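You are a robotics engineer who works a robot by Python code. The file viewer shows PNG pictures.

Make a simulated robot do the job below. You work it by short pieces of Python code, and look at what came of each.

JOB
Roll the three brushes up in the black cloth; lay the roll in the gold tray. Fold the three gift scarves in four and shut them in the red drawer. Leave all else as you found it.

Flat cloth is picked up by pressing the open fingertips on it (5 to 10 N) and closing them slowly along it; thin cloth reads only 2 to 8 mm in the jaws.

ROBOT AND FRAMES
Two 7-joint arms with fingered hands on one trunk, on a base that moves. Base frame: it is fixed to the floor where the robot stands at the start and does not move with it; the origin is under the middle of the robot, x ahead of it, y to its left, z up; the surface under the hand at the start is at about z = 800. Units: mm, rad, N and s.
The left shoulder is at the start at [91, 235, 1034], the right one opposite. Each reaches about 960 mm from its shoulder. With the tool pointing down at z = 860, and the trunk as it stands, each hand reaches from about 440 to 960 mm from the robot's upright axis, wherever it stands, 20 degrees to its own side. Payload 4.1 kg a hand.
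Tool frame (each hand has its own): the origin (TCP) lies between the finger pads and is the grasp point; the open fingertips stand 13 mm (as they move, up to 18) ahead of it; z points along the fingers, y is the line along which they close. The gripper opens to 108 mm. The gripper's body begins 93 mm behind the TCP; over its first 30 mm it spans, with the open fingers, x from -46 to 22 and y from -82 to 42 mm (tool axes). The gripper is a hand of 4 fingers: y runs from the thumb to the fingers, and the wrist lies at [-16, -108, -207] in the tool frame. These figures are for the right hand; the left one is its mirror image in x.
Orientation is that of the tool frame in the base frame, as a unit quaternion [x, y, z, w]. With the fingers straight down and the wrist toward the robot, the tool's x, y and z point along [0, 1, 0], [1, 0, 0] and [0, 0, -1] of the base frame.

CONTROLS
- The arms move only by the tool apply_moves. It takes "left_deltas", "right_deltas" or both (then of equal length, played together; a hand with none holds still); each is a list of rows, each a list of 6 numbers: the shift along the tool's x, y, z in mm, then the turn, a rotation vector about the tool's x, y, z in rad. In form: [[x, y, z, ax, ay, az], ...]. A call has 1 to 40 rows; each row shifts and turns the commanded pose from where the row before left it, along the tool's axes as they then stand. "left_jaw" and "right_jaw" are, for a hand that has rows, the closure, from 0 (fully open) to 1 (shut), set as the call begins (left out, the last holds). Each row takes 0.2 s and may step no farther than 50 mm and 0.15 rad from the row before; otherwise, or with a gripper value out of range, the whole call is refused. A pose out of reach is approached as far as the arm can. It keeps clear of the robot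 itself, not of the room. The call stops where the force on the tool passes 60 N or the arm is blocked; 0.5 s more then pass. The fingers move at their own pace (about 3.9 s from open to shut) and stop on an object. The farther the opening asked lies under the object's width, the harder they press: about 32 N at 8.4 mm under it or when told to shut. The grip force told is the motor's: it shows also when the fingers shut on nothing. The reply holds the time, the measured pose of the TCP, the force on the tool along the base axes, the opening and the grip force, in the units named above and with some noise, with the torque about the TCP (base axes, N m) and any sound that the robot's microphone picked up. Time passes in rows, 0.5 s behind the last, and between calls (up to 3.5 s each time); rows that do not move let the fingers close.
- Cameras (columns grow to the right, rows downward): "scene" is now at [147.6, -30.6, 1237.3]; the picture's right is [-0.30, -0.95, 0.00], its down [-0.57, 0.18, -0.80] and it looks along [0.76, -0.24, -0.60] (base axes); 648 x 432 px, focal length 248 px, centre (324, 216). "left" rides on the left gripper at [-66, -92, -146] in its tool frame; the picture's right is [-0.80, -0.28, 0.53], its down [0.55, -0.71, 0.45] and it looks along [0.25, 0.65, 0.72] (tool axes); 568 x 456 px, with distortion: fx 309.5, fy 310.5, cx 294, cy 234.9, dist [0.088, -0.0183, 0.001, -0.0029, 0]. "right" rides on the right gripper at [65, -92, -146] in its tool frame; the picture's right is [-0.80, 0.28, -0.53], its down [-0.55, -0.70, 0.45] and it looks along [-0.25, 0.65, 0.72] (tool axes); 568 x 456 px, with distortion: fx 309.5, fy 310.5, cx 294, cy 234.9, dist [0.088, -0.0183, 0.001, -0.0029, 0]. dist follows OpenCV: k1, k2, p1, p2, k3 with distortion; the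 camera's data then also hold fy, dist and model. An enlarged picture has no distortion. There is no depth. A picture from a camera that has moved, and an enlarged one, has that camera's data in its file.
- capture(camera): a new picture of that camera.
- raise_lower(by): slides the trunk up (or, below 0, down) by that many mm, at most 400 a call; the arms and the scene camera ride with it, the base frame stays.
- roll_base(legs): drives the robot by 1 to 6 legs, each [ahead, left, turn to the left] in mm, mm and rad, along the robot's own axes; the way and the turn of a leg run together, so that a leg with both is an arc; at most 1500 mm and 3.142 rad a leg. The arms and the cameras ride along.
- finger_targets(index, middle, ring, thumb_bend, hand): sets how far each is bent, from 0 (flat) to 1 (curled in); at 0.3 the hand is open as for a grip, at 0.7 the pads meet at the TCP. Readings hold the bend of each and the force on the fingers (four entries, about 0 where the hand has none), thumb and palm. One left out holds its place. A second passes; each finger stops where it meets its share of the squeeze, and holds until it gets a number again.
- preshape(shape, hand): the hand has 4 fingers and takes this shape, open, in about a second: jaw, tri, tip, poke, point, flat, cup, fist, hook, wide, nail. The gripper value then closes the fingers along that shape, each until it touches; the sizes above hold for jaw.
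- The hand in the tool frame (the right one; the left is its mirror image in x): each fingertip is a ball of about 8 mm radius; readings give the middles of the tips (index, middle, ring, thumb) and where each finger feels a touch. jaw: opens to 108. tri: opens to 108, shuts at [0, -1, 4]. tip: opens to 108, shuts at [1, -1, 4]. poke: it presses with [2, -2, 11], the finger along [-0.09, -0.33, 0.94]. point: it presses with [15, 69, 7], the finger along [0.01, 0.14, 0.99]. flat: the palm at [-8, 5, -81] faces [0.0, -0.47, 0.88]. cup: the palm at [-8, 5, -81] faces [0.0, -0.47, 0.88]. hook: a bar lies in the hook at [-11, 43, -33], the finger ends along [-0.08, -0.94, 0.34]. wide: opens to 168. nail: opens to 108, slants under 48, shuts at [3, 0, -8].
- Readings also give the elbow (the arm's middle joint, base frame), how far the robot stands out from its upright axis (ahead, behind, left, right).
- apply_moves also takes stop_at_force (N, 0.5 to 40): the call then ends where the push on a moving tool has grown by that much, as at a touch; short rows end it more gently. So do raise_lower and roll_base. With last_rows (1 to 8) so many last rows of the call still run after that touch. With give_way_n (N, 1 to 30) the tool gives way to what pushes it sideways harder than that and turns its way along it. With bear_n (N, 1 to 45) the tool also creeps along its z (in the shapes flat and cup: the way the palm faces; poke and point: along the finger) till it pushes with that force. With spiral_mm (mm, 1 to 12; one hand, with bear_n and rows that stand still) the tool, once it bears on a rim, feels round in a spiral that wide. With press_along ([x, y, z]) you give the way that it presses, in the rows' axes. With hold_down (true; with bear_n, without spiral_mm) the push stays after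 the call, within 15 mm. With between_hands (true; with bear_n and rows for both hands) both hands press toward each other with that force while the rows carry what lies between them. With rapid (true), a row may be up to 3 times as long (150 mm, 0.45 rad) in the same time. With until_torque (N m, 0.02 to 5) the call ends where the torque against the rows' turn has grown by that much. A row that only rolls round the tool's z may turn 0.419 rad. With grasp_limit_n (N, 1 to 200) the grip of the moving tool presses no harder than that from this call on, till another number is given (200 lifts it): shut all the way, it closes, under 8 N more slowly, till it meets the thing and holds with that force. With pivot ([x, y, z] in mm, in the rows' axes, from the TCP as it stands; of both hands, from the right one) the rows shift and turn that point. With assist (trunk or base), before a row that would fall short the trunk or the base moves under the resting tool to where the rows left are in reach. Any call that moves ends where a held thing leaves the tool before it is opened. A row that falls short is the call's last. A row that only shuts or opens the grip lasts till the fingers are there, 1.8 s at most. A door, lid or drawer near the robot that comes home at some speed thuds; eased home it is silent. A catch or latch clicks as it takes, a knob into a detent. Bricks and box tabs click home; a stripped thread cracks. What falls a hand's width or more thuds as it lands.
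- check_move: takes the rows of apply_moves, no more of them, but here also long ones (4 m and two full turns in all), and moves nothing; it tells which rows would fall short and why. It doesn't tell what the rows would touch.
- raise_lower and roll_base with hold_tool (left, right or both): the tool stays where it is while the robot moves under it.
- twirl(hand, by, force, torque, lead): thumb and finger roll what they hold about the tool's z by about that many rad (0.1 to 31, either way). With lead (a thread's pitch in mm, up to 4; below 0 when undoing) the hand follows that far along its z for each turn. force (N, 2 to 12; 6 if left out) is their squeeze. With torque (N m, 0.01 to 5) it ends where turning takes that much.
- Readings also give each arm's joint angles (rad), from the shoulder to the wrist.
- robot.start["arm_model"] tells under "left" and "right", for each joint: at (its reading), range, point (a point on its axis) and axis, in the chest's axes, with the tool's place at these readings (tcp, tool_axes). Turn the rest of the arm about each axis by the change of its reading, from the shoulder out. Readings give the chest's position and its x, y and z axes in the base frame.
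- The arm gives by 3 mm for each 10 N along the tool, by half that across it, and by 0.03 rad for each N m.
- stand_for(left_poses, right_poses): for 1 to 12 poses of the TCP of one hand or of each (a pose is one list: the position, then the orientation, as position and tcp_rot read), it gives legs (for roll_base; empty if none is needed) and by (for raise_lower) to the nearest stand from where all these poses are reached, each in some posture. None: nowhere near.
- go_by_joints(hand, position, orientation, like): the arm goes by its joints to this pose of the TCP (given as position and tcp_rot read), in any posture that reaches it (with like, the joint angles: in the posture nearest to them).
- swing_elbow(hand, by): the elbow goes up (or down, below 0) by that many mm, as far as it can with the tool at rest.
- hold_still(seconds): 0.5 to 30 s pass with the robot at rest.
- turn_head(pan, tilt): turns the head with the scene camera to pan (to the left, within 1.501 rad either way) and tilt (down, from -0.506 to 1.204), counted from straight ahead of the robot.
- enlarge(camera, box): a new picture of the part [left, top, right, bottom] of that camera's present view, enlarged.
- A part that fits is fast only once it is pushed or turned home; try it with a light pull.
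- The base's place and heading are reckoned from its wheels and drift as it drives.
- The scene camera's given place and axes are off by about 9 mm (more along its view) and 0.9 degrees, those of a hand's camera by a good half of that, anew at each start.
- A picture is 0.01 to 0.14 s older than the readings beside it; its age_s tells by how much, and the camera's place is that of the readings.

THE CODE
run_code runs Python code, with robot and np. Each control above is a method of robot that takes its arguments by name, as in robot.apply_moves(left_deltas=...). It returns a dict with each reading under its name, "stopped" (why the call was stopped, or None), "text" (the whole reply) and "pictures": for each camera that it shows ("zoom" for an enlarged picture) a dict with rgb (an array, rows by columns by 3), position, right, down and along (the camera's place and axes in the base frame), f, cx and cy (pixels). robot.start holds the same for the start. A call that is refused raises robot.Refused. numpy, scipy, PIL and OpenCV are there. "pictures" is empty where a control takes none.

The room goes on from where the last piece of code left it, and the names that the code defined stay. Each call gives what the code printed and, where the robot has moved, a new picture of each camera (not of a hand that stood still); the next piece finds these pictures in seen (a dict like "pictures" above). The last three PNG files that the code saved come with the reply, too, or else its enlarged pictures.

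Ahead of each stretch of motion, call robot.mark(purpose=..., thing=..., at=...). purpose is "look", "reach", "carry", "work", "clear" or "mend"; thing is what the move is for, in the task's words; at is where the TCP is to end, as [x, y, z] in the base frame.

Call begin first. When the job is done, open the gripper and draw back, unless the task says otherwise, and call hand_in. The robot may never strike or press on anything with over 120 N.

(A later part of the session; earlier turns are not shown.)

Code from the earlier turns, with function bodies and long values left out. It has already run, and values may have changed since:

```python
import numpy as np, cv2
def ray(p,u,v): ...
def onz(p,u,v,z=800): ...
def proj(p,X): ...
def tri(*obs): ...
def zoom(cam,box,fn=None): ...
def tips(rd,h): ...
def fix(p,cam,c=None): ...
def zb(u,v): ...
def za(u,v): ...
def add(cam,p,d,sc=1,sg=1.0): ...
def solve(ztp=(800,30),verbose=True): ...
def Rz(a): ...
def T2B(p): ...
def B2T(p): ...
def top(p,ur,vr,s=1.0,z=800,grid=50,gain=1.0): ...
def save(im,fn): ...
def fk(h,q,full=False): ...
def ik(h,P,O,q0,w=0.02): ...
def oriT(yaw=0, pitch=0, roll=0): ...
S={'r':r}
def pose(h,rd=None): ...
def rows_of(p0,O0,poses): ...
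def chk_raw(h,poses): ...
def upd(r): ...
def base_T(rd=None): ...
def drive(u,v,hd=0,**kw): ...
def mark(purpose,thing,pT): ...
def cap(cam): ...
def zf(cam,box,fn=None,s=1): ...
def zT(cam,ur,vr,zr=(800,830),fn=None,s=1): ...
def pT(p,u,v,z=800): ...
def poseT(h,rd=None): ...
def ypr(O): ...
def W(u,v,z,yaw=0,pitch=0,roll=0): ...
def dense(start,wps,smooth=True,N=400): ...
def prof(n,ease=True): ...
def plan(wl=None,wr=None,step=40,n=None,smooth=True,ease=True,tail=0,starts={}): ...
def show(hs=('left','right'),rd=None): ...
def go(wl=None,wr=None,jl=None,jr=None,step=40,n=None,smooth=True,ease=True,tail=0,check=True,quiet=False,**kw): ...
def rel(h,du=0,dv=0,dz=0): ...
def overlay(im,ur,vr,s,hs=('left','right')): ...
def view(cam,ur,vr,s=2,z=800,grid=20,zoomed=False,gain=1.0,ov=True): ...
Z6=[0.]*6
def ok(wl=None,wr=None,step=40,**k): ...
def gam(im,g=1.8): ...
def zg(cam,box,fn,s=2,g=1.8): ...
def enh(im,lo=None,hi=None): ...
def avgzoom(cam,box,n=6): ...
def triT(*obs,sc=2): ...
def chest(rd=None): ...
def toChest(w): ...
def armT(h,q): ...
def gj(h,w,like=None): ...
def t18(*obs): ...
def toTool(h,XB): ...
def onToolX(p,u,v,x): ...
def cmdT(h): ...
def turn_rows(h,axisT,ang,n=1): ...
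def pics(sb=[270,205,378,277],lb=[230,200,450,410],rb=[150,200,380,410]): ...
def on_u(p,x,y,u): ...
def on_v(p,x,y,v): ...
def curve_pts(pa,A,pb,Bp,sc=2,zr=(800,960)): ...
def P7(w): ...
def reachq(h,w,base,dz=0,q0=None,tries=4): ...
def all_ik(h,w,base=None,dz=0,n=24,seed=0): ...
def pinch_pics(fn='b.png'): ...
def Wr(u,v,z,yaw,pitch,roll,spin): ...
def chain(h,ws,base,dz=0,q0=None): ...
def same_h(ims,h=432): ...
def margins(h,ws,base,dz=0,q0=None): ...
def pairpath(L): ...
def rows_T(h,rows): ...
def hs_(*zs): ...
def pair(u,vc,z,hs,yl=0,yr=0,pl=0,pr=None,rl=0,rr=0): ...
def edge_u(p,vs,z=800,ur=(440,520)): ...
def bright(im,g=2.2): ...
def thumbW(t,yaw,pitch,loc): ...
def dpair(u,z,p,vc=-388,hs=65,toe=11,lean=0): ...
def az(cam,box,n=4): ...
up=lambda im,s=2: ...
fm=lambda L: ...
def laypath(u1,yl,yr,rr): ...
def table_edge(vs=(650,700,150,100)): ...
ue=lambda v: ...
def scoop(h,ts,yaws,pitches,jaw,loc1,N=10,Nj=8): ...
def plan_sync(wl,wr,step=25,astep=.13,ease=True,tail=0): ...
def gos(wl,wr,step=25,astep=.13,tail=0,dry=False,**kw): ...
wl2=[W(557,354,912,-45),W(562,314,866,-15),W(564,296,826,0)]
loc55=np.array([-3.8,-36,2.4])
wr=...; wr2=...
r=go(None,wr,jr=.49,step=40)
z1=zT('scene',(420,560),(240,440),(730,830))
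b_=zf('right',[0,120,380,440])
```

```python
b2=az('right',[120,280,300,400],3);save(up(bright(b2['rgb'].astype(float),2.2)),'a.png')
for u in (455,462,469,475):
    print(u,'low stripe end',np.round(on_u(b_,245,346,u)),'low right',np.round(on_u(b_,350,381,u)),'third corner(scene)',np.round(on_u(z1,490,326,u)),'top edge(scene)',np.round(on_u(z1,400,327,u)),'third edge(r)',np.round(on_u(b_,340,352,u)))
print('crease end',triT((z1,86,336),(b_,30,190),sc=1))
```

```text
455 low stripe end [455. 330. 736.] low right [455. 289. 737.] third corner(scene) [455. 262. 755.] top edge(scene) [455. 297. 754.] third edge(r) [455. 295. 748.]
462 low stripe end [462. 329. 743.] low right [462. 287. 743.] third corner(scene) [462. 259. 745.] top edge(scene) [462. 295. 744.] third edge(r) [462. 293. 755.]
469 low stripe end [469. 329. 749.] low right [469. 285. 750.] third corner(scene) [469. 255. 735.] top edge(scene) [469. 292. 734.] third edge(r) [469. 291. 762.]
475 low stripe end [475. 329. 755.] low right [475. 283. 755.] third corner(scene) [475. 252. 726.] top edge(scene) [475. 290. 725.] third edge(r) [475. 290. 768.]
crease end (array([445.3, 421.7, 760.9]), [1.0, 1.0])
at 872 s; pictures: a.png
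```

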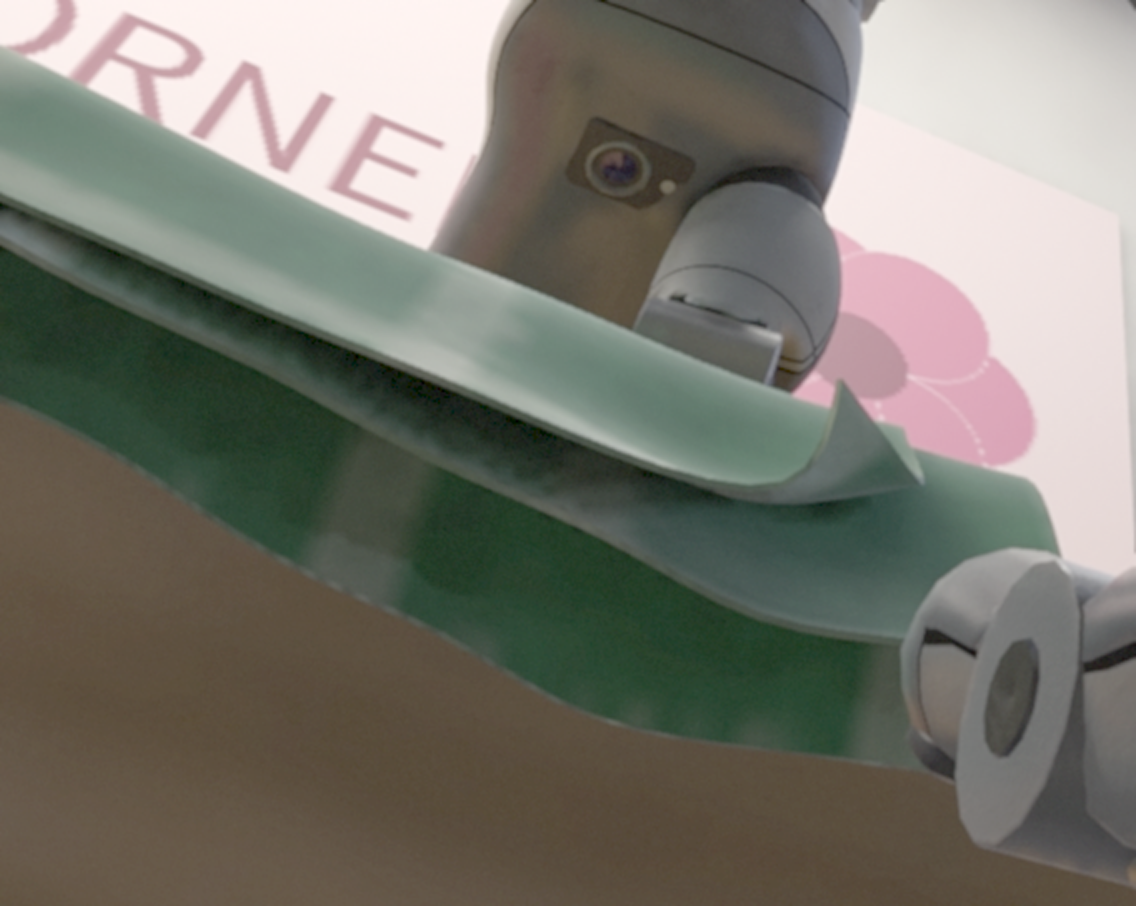

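```python
l0=np.array(r['right_fingertips'][3])
wr=[thumbW(t,10,120,l0) for t in ((460,292,737),(487,297,738),(487,297,760),(478,297,760.3),(471,297,763.5),(468,297,771),(466,297,785))]
print(ok(None,wr,step=10,smooth=False))
r=go(None,wr[:2],step=16,smooth=False,quiet=True)
r=go(None,wr[2:],step=7,smooth=False)
print(np.round(B2T(tips(r,'right')),1))
z1=zT('scene',(420,560),(240,440),(730,830));b_=az('right',[150,220,400,430],2);save(bright(hs_(z1,b_).astype(float),1.8),'a.png')
```

```text
(True, 'every row is in reach')
right [445.2 297.  813.9] ypr [-170.1   60.1 -179.9] F [-4.6 -3.2  1.9] gap 55.0 grip 0.0 ff [0.0, 0.0, 0.1, 0.0, 0.1, 0.0] tipz [846.7 785.  777.2 784.1]
[[431.4 294.6 846.7]
 [405.2 280.2 785. ]
 [402.8 261.2 777.2]
 [466.  296.9 784.1]]
at 876 s; pictures: scene, right, a.png
```

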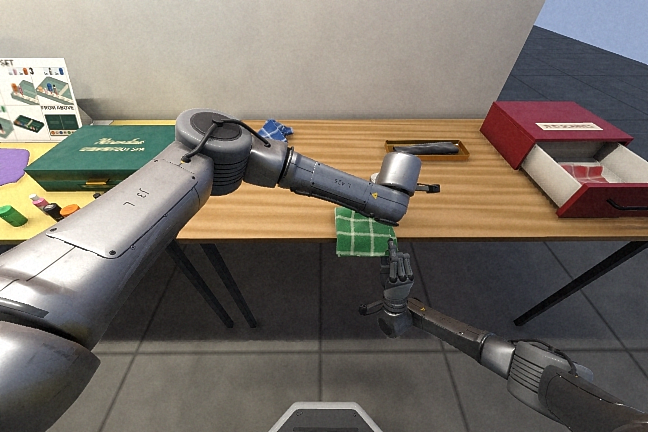

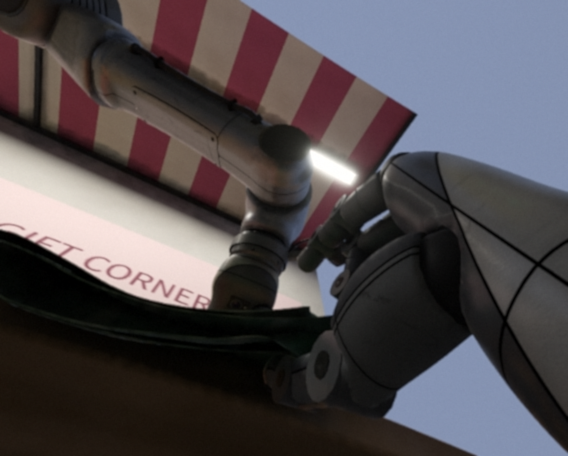

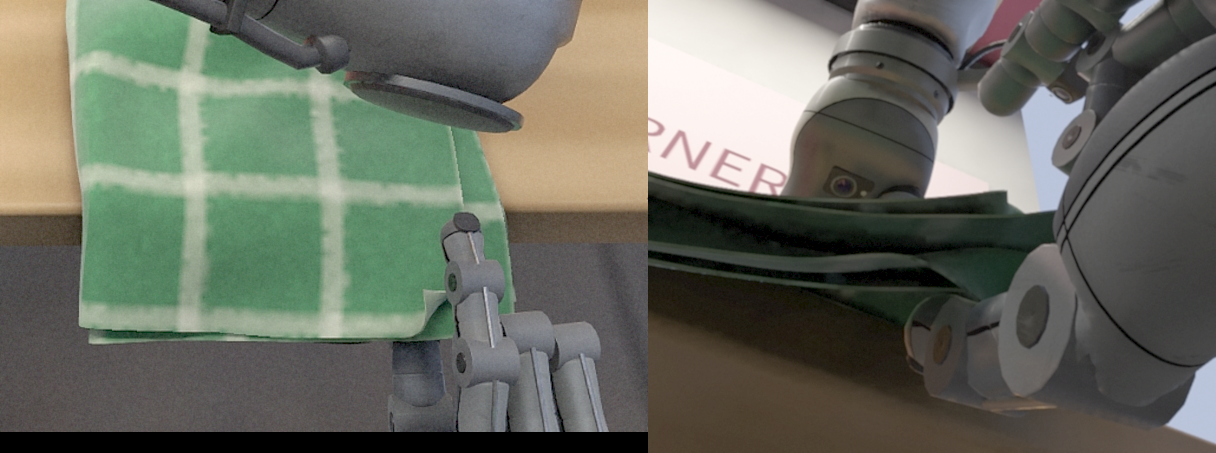

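```python
b2=az('right',[170,280,340,410],6);save(up(bright(b2['rgb'].astype(float),2.8)),'a.png')
```

```text
at 876 s; pictures: a.png
```

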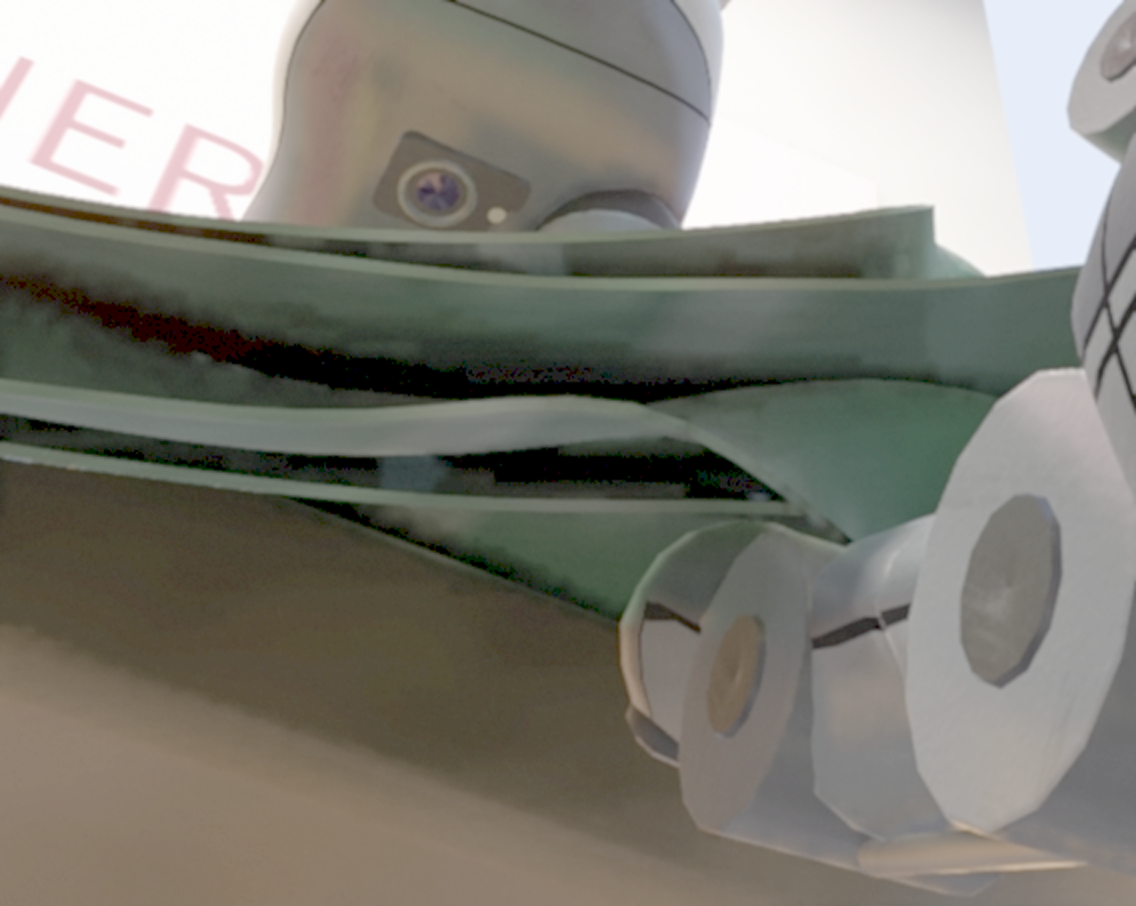

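```python
rows=scoop('right',[(466,297,784),(465,297,787),(464.5,297,789)],(10,13),(120,88),1,(0.5,-8.7,3),N=11,Nj=10)
r=upd(robot.apply_moves(right_deltas=rows+[Z6]*3,right_jaw=1,grasp_limit_n=25));show(['right'])
b2=az('right',[170,240,380,400],3);save(up(bright(b2['rgb'].astype(float),2.2)),'a.png')
```

```text
right [461.4 296.  799.1] ypr [11.6 87.9  1.2] F [-3.2 -3.2  2.1] gap 0.0 grip 24.9 ff [0.0, 0.0, 0.1, 0.0, 0.0, 0.0] tipz [805.1 797.1 793.2 788.9]
at 879 s; pictures: scene, right, a.png
```

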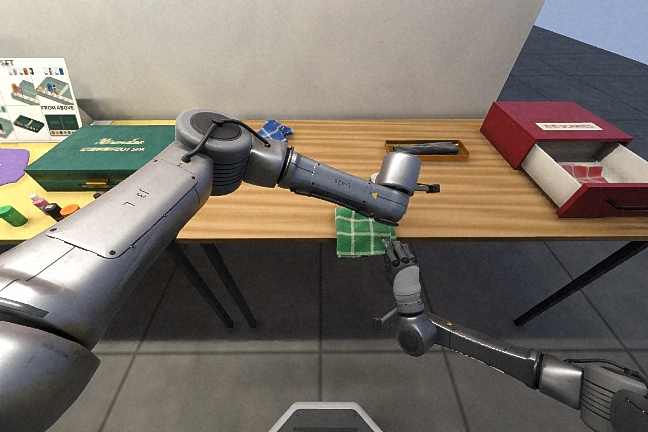

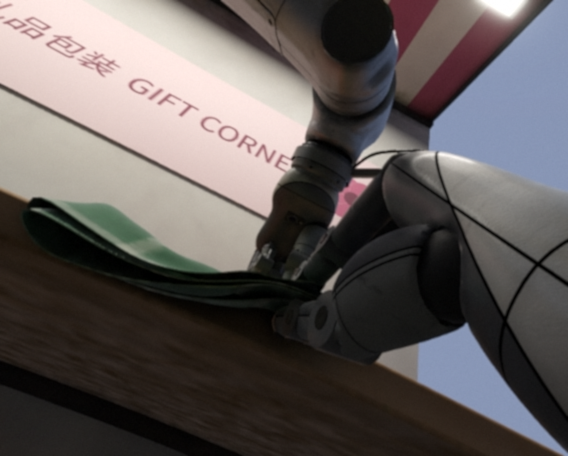

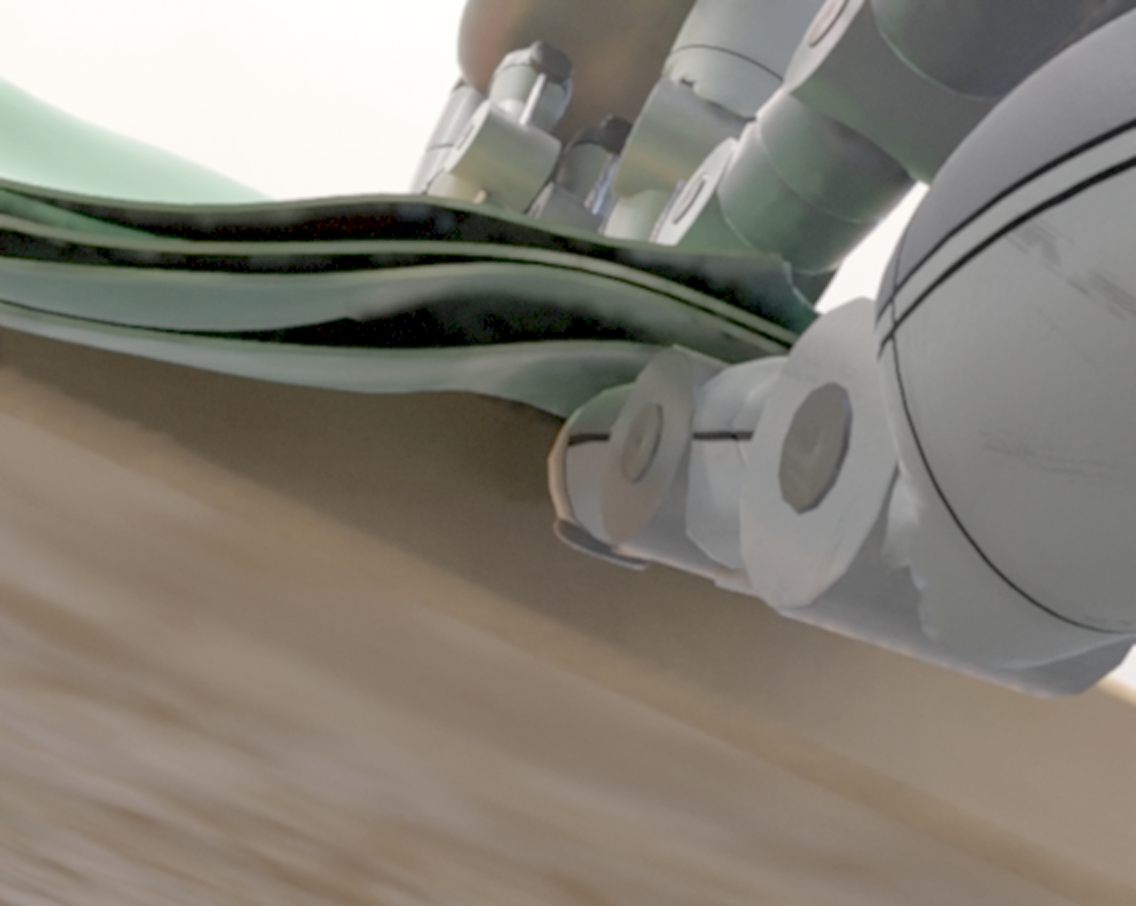

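```python
mark('reach','green scarf',(458,412,800))
r=upd(robot.apply_moves(left_deltas=[Z6]*2,left_jaw=.72))
r=go([W(571,295,860,0)],[W(461,296,802,14,76)],step=20,quiet=True)
l55=np.array([3.8,-36,2.4])
wl=[W(555,385,905,-4,15),W(485,460,885,-9,45),W(410,450,825,-13,78),thumbW((425,424,738),-14,108,l55)]
print(ok(wl,None))
r=go(wl,None,jl=.49,step=40)
a=zf('left',[200,150,568,456]);z1=zT('scene',(410,610),(240,460),(730,830));b_=zf('right',[0,140,400,456]);save(bright(hs_(z1,a,b_).astype(float),1.5),'a.png')
```

```text
(True, 'every row is in reach')
left [411.1 424.1 771.5] ypr [165.9  72.1 179.7] F [1.2 2.2 0.4] gap 52.6 grip 0.0 ff [0.1, 0.0, 0.0, 0.0, 0.0, 0.1] tipz [805.6 752.2 745.4 738.9]
at 887 s; pictures: scene, right, left, a.png
```

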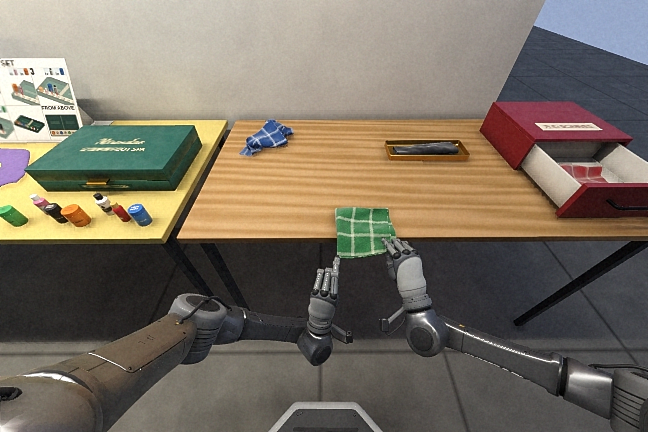

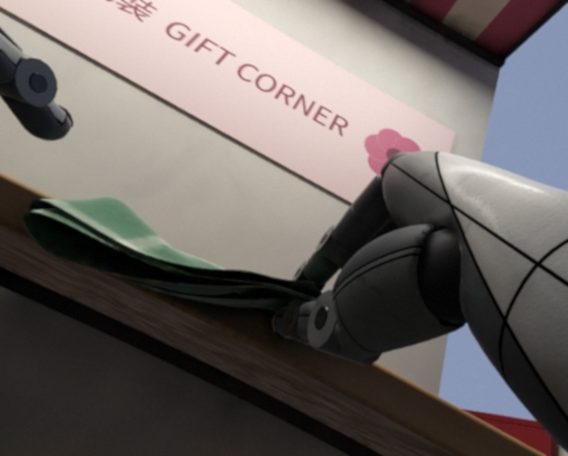

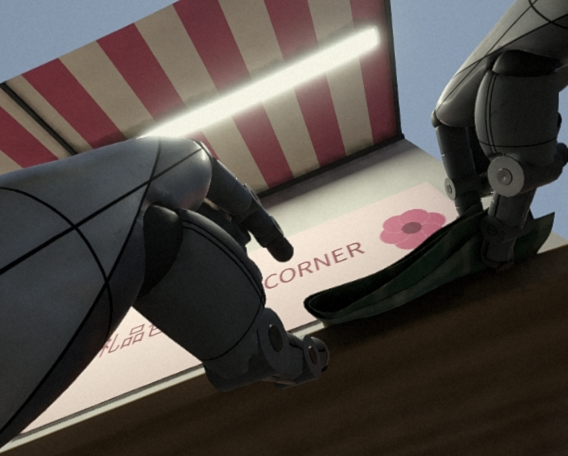

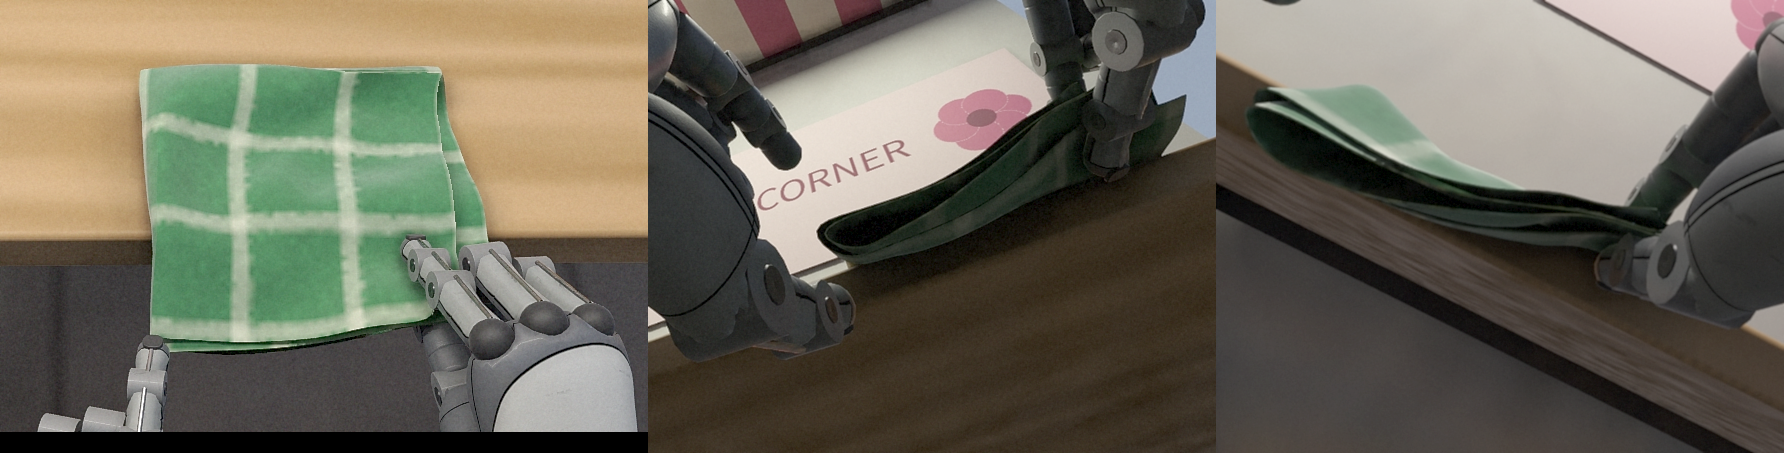

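```python
print('crease end',triT((a,172,235),(b_,33,115),sc=1))
print('top lip',triT((z1,240,343),(b_,1385-1216,163),sc=1))
for u in (445,452,460,468): print(u,'low lip',np.round(on_u(a,215,262,u)),np.round(on_u(b_,75,170,u)))
print(np.round(B2T(tips(r,'left')),1))
```

```text
crease end (array([426.1, 419.4, 773. ]), [2.5, 2.5])
top lip (array([431.5, 381.1, 777.9]), [1.7, 1.7])
445 low lip [445. 410. 771.] [445. 407. 766.]
452 low lip [452. 411. 777.] [452. 411. 766.]
460 low lip [460. 412. 784.] [460. 415. 767.]
468 low lip [468. 414. 791.] [468. 419. 768.]
[[405.1 425.7 805.6]
 [366.4 445.7 752.2]
 [364.7 464.3 745.4]
 [425.3 423.3 738.9]]
at 887 s; pictures: none, as the robot has not moved
```

```python
l0=np.array(r['left_fingertips'][3])
r=go([thumbW((445,414,742),-14,108,l0),thumbW((462,410,748),-14,108,l0)],None,step=14,quiet=True)
rows=scoop('left',[(462,410,748),(460,410,765),(456,410,780),(455,410,789)],(-14,-14),(108,82),.72,(1.8,-23.5,2.6),N=8,Nj=4.5)
r=upd(robot.apply_moves(left_deltas=rows,left_jaw=.72));show(['left'])
a=az('left',[220,200,480,400],2);b_=az('right',[0,130,260,330],2);save(bright(hs_(a,b_).astype(float),2),'a.png')
```

```text
left [455.1 408.6 812.9] ypr [-14.   82.   -0.1] F [-0.1  1.1  0.7] gap 29.9 grip 0.0 ff [0.0, 0.1, 0.1, 0.0, 0.0, 0.0] tipz [834.4 815.  813.4 788.4]
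at 890 s; pictures: scene, left, a.png
```

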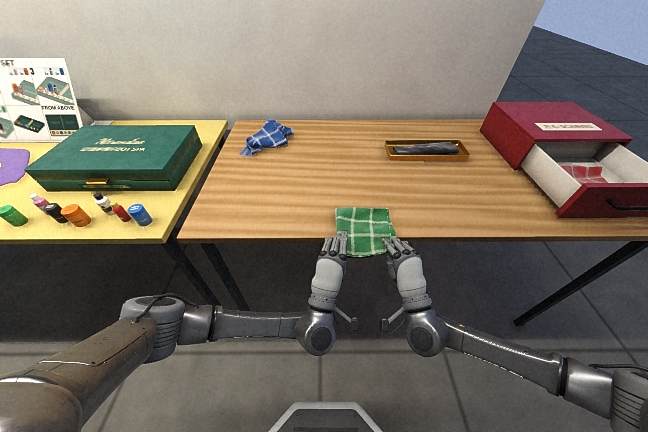

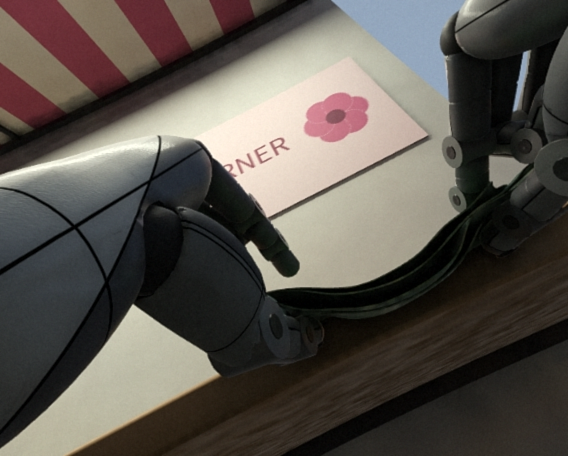

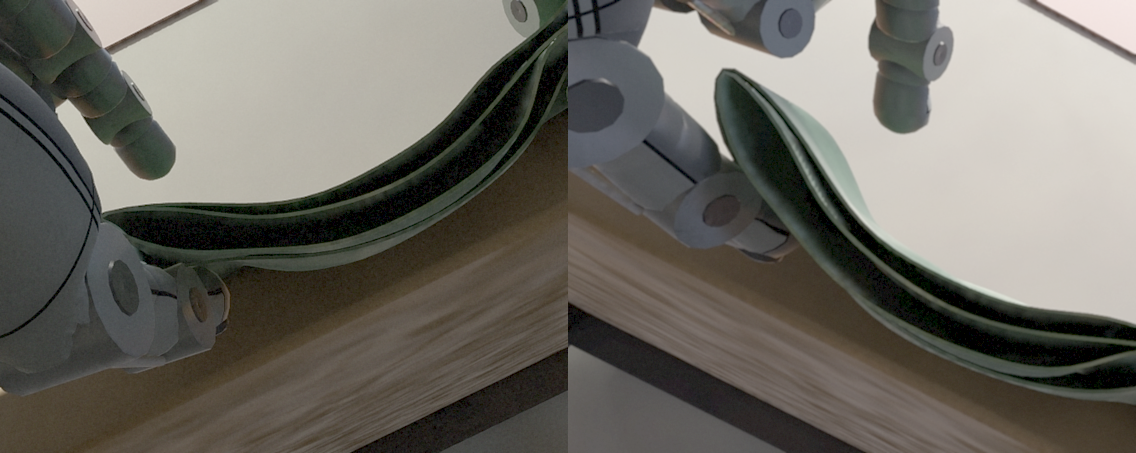

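```python
r=go([W(455,409,800,-14,78)],None,jl=1,n=6,ease=False,tail=3,grasp_limit_n=25)
mark('carry','green scarf',(632,-375,865))
wl=[W(458,410,838,-14,68),W(485,413,905,-13,52),W(540,420,1000,-12,35),W(605,428,1098,-11,30)]
wr=[W(462,296,838,14,68),W(485,296,905,13,52),W(540,301,1000,12,35),W(605,309,1098,11,30)]
r=gos(wl,wr,step=28,tail=1)
a=zf('left',[290,130,568,456]);b_=zf('right',[0,140,380,456]);save(bright(hs_(a,b_).astype(float),1.7),'a.png')
```

```text
left [454.6 408.4 801. ] ypr [-15.   78.6   1.1] F [-2.4  1.4  4.9] gap 0.0 grip 24.7 ff [0.0, 0.0, 0.0, 0.1, 0.1, 0.1] tipz [804.3 808.1 807.8 789.6]
17 rows; sep 113 119 every row is in reach
left [ 606.3  427.2 1096.4] ypr [-11.5  29.6  -0.3] F [-0.3 -5.6 -0.3] gap 0.0 grip 25.2 ff [0.0, 0.0, 0.0, 0.0, 0.0, 0.1] tipz [1094.3 1150.2 1156.2 1087.9]
right [ 604.3  311.8 1098. ] ypr [11.4 30.  -0.2] F [-1.6  2.   0.2] gap 0.0 grip 25.5 ff [0.1, 0.1, 0.0, 0.0, 0.1, 0.0] tipz [1096.5 1151.8 1157.9 1090.2]
None
at 896 s; pictures: scene, right, left, a.png
```

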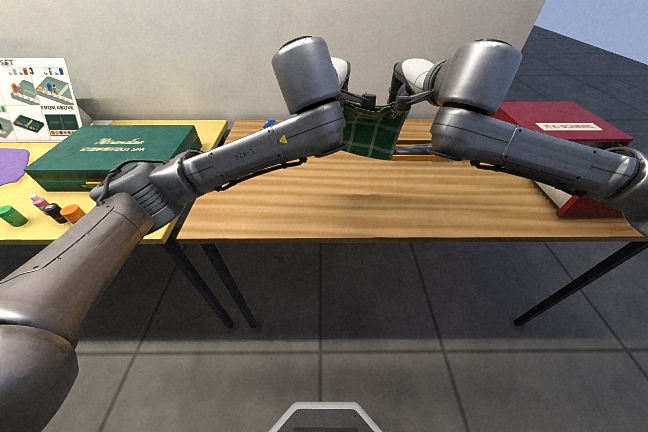

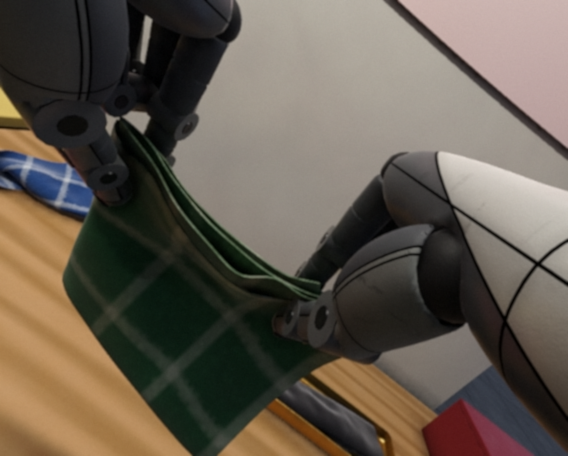

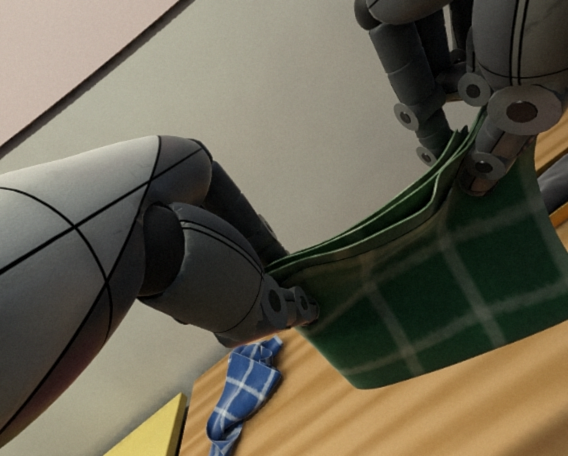

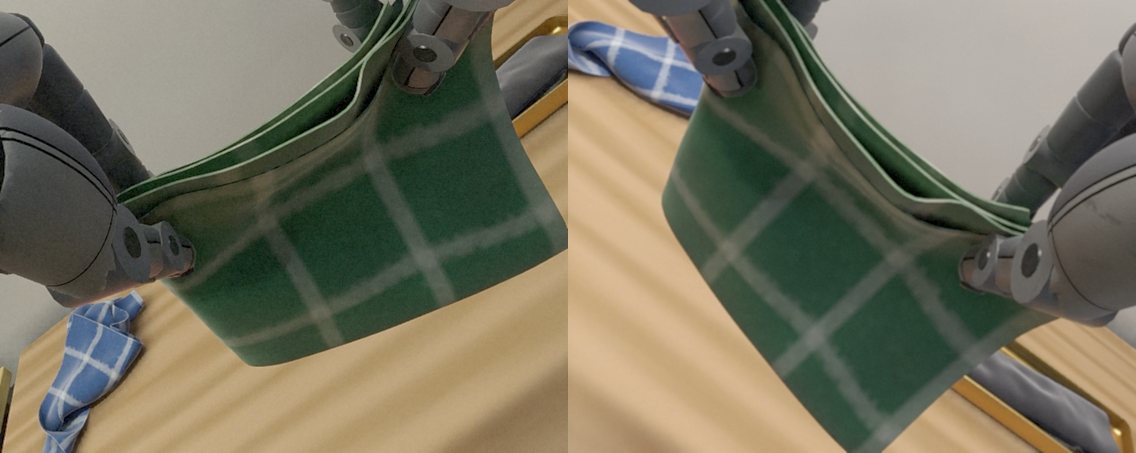

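```python
r=go([W(606,425,1097,-11,30)],[W(605,313,1098,11,30)],n=1,ease=False,quiet=True)
r=drive(-75,-305,0);show(['left','right'])
z1=zT('scene',(500,850),(-560,-220),(800,930));save(z1['rgb'],'a.png')
```

```text
base [ -85.6 -315.8   -0.9]
left [ 610.  -357.1 1096.8] ypr [-11.9  30.1  -0.1] F [ 0.4 -1.9  1. ] gap 0.0 grip 25.2 ff [0.0, 0.0, 0.1, 0.1, 0.1, 0.1] tipz [1094.8 1150.3 1156.2 1088.2]
right [ 605.6 -471.4 1097.5] ypr [ 9.5 29.9 -0.1] F [-1.2  2.   0.6] gap 0.0 grip 25.2 ff [0.0, 0.1, 0.0, 0.1, 0.0, 0.0] tipz [1096.  1151.4 1157.4 1089.7]
at 902 s; pictures: scene, right, left, a.png
```

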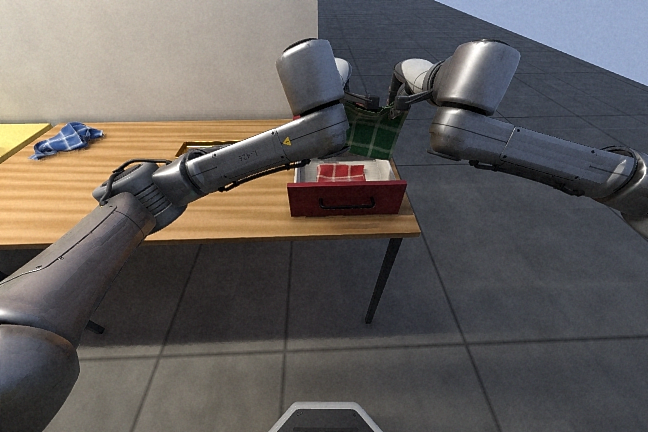

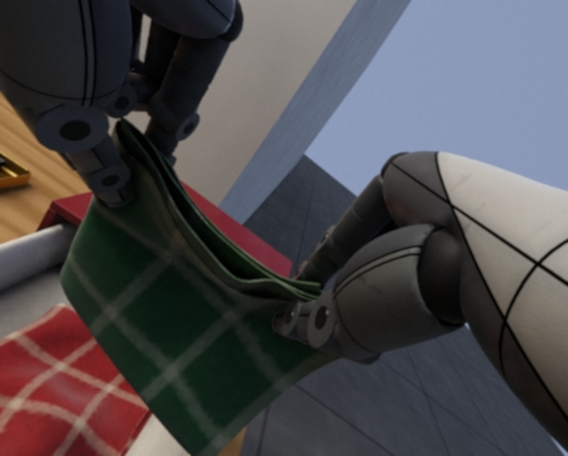

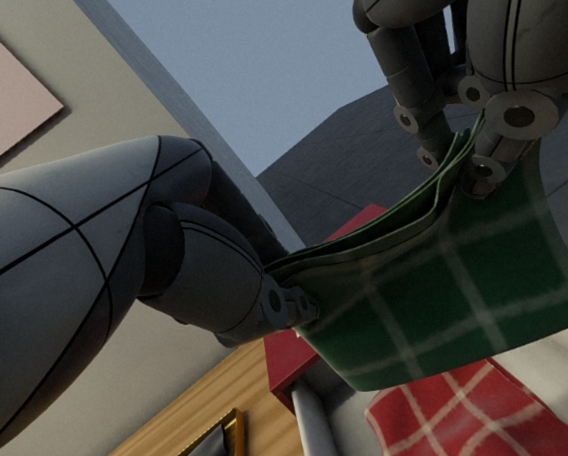

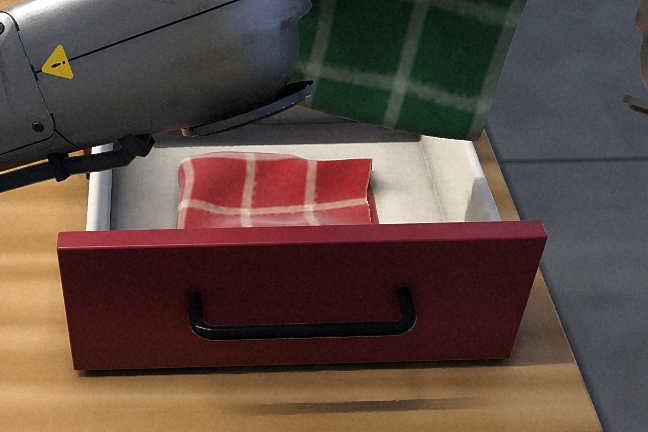

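```python
print('panel top inner',[np.round(pT(z1,x,y,919),1) for x,y in ((59,232),(541,221))])
pl=cap('left');pr=cap('right')
print('cabinet front-left top corner',np.round(pT(pl,270,392,924),1))
print('crease bottom',triT((pl,358,390),(pr,61,281),sc=1),'low corner',np.round(on_u(z1,478,140,612),1))
print('red far corners',[np.round(pT(z1,x,y,835)) for x,y in ((183,158),(372,159))],[np.round(pT(pl,x,y,835)) for x,y in ((366,407),(488,357))])
```

```text
panel top inner [array([ 572.1, -224.2,  919. ]), array([ 578.7, -539.2,  919. ])]
cabinet front-left top corner [ 787.  -217.8  924. ]
crease bottom (array([ 631.3, -342.3,  993.1]), [0.8, 0.8]) low corner [ 612.  -496.5  959.4]
red far corners [array([ 771., -303.,  835.]), array([ 767., -462.,  835.])] [array([ 765., -303.,  835.]), array([ 723., -456.,  835.])]
at 902 s; pictures: none, as the robot has not moved
```

```python
vc=-378;hs=55.5
Rr=[(705,1078,30,11,0),(757,1020,28,11,0),(754,985,25,11,0),(730,950,18,10,2),(690,903,9,9,4),(649,866,2,8,6)]
Ll=[(705,1064),(757,1002),(756,967),(737,937),(703,897),(667,866)]
wr=[W(u,vc-hs,z,t,p,l) for u,z,p,t,l in Rr];wl=[W(a_[0],vc+hs,a_[1],-t,p,-l) for a_,(u,z,p,t,l) in zip(Ll,Rr)]
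r=gos(wl,wr,step=22,tail=1)
```

```text
22 rows; sep 112 114 every row is in reach
left [ 667.1 -322.5  865.8] ypr [-8.   1.8 -6.1] F [ 1.  -1.7  1.3] gap 0.0 grip 24.3 ff [0.0, 0.0, 0.0, 0.0, 0.2, 0.0] tipz [861.3 927.6 933.7 861.6]
right [ 649.2 -432.9  865.7] ypr [8.  2.1 5.9] F [-1.  -3.6  1.5] gap 0.0 grip 25.6 ff [0.0, 0.1, 0.0, 0.0, 0.0, 0.0] tipz [860.8 928.2 933.7 862.3]
None
at 907 s; pictures: scene, right, left
```

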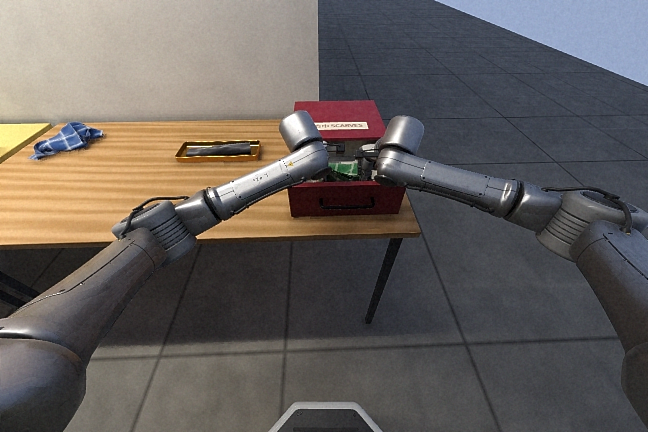

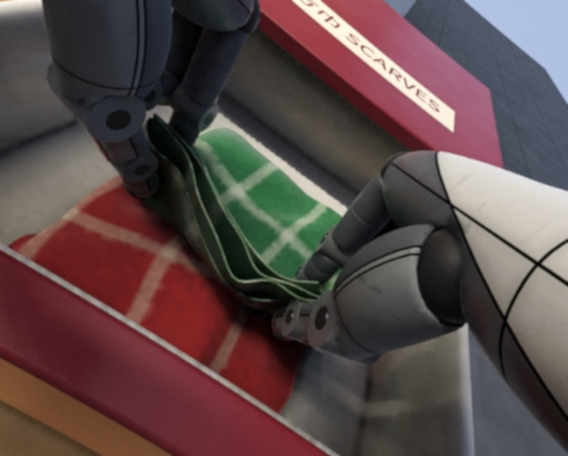

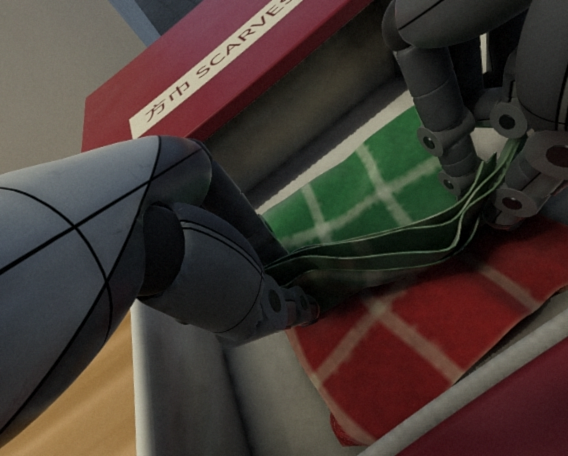

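```python
def dp(ul,ur,z,p,toe=8,lean=6,hs_=55.5): return W(ul,vc+hs_,z,-toe,p,-lean),W(ur,vc-hs_,z,toe,p,lean)
P=[dp(658,645,860,0)];r=go([p[0] for p in P],[p[1] for p in P],n=2,ease=False,quiet=True)
mark('clear','green scarf',(640,-378,975))
P=[dp(644,638,861,-1)];r=go([p[0] for p in P],[p[1] for p in P],jl=.80,jr=.80,n=4,ease=False)
pinch_pics('b.png')
P=[dp(634,633,882,-1),dp(632,632,912,0),dp(640,640,975,3,6,3,90)]
r=go([p[0] for p in P],[p[1] for p in P],step=18)
a=zf('left',[250,100,568,456]);b_=zf('right',[0,100,340,456]);save(bright(hs_(a,b_).astype(float),1.3),'a.png')
```

```text
left [ 643.3 -322.9  860.7] ypr [-8.  -1.  -5.9] F [ 1.  -0.6  0.2] gap 22.9 grip 0.2 ff [0.1, 0.1, 0.1, 0.1, 0.0, 0.0] tipz [856.1 910.9 917.4 858.3]
right [ 638.3 -433.4  861.2] ypr [ 7.9 -1.1  6.1] F [ 0.  -2.2  0.6] gap 24.2 grip 0.0 ff [0.0, 0.0, 0.0, 0.0, 0.0, 0.1] tipz [857.4 911.  917.8 858. ]
left [ 640.4 -287.5  975.2] ypr [-6.2  2.8 -3.2] F [ 0.3 -1.   0.3] gap 22.7 grip 0.0 ff [0.0, 0.0, 0.0, 0.0, 0.0, 0.0] tipz [ 971.9 1025.7 1032.7  971.5]
right [ 640.4 -469.   974.7] ypr [6.3 3.  3.3] F [-2.1 -0.9  1.1] gap 24.2 grip 0.0 ff [0.0, 0.0, 0.0, 0.1, 0.0, 0.0] tipz [ 972.3 1024.8 1032.3  971.4]
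at 912 s; pictures: scene, right, left, b.png, a.png
```

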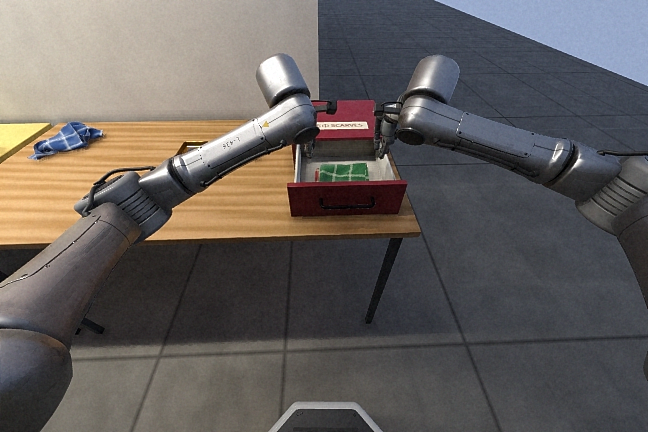

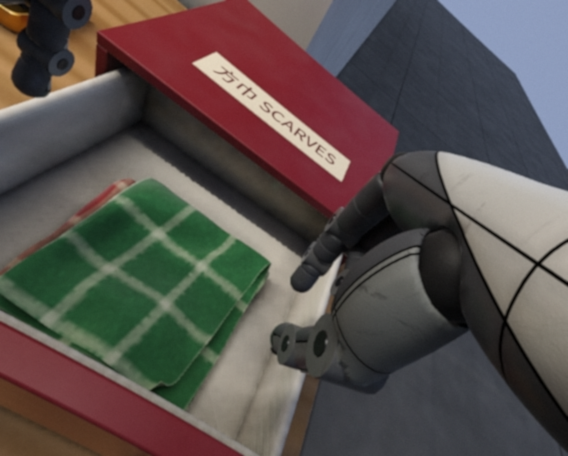

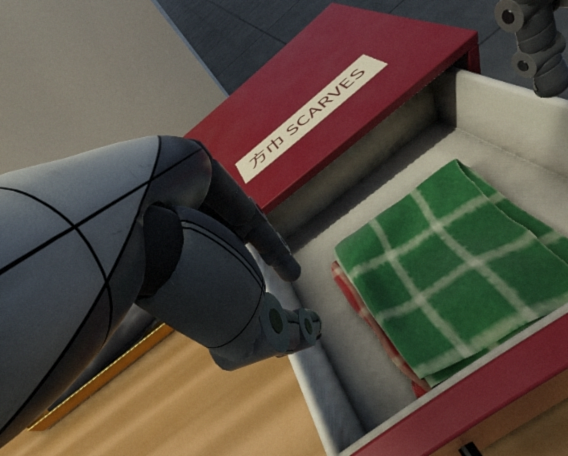

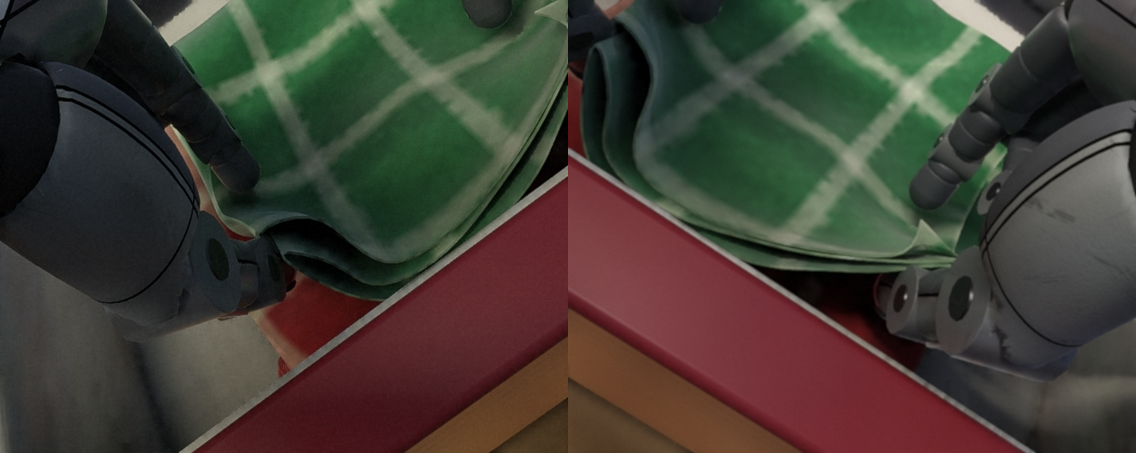

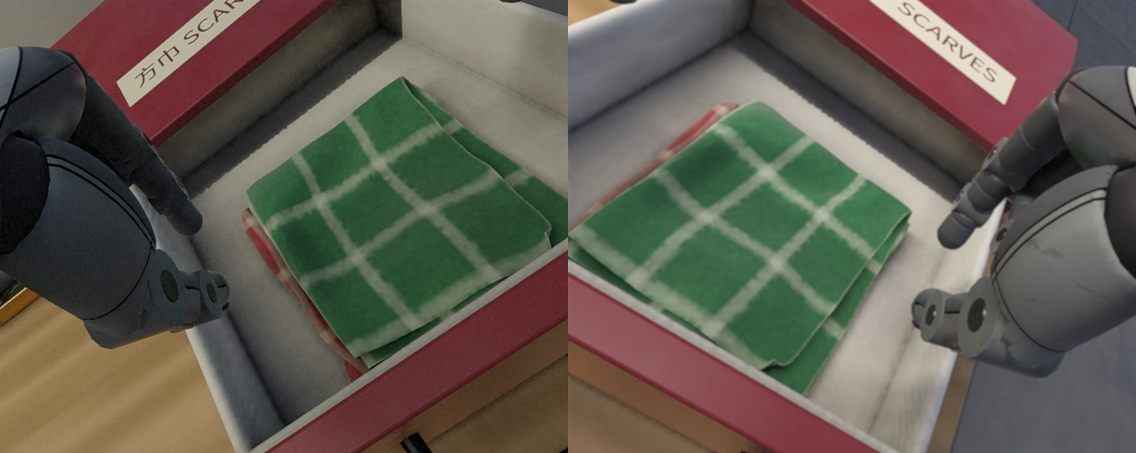

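```python
print(np.round(B2T(S['r']['left_elbow'])),np.round(B2T(S['r']['right_elbow'])),base_T(),S['r']['stands out'])
r=upd(robot.turn_head(pan=0,tilt=0.8)) if False else None
p=cap('scene');save(up(p['rgb']),'a.png')
```

```text
[ 359.   20. 1037.] [ 311. -769. 1098.] (np.float64(-85.55845639355093), np.float64(-315.80603309555823), np.float64(-0.9471000900293571)) [780.0, 290.0, 420.0, 520.0]
at 912 s; pictures: a.png
```

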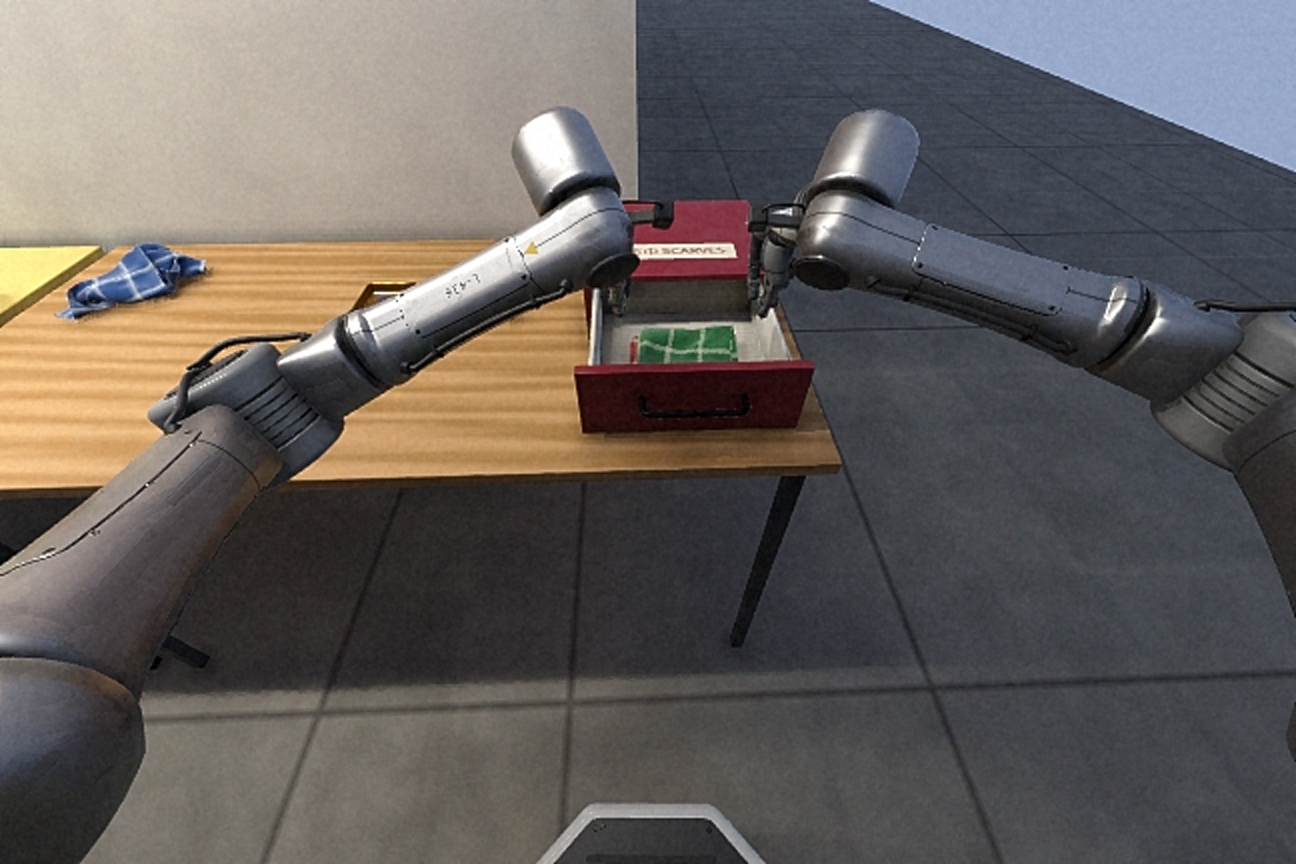

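```python
import inspect
show('lr') if False else None
```

```text
at 912 s; pictures: none, as the robot has not moved
```

```python
show()
p=cap('scene');save(up(p['rgb'],2),'a.png')
print(base_T(), S['r'].get('left_elbow'), S['r'].get('right_elbow'))
print([k for k in S['r'].keys()])
```

```text
left [ 640.4 -287.5  975.2] ypr [-6.2  2.8 -3.2] F [ 0.3 -1.   0.3] gap 22.7 grip 0.0 ff [0.0, 0.0, 0.0, 0.0, 0.0, 0.0] tipz [ 971.9 1025.7 1032.7  971.5]
right [ 640.4 -469.   974.7] ypr [6.3 3.  3.3] F [-2.1 -0.9  1.1] gap 24.2 grip 0.0 ff [0.0, 0.0, 0.0, 0.1, 0.0, 0.0] tipz [ 972.3 1024.8 1032.3  971.4]
(np.float64(-85.55845639355093), np.float64(-315.80603309555823), np.float64(-0.9471000900293571)) [350.0, -84.0, 1037.0] [77.0, -826.0, 1098.0]
['stopped', 'text', 'time', 'left_position', 'left_tcp_rot', 'left_ft_force', 'left_moment', 'left_finger_gap', 'left_grasp_force', 'left_shape', 'left_bend', 'left_finger forces', 'left_fingertips', 'left_joint angles', 'left_elbow', 'right_position', 'right_tcp_rot', 'right_ft_force', 'right_moment', 'right_finger_gap', 'right_grasp_force', 'right_shape', 'right_bend', 'right_finger forces', 'right_fingertips', 'right_joint angles', 'right_elbow', "left joints allow a turn about the tool's z of", "right joints allow a turn about the tool's z of", 'trunk travel left (down, up)', 'robot x, y, heading', 'stands out', 'chest position', 'chest axes', 'head pan, tilt', 'pictures']
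at 912 s; pictures: a.png
```

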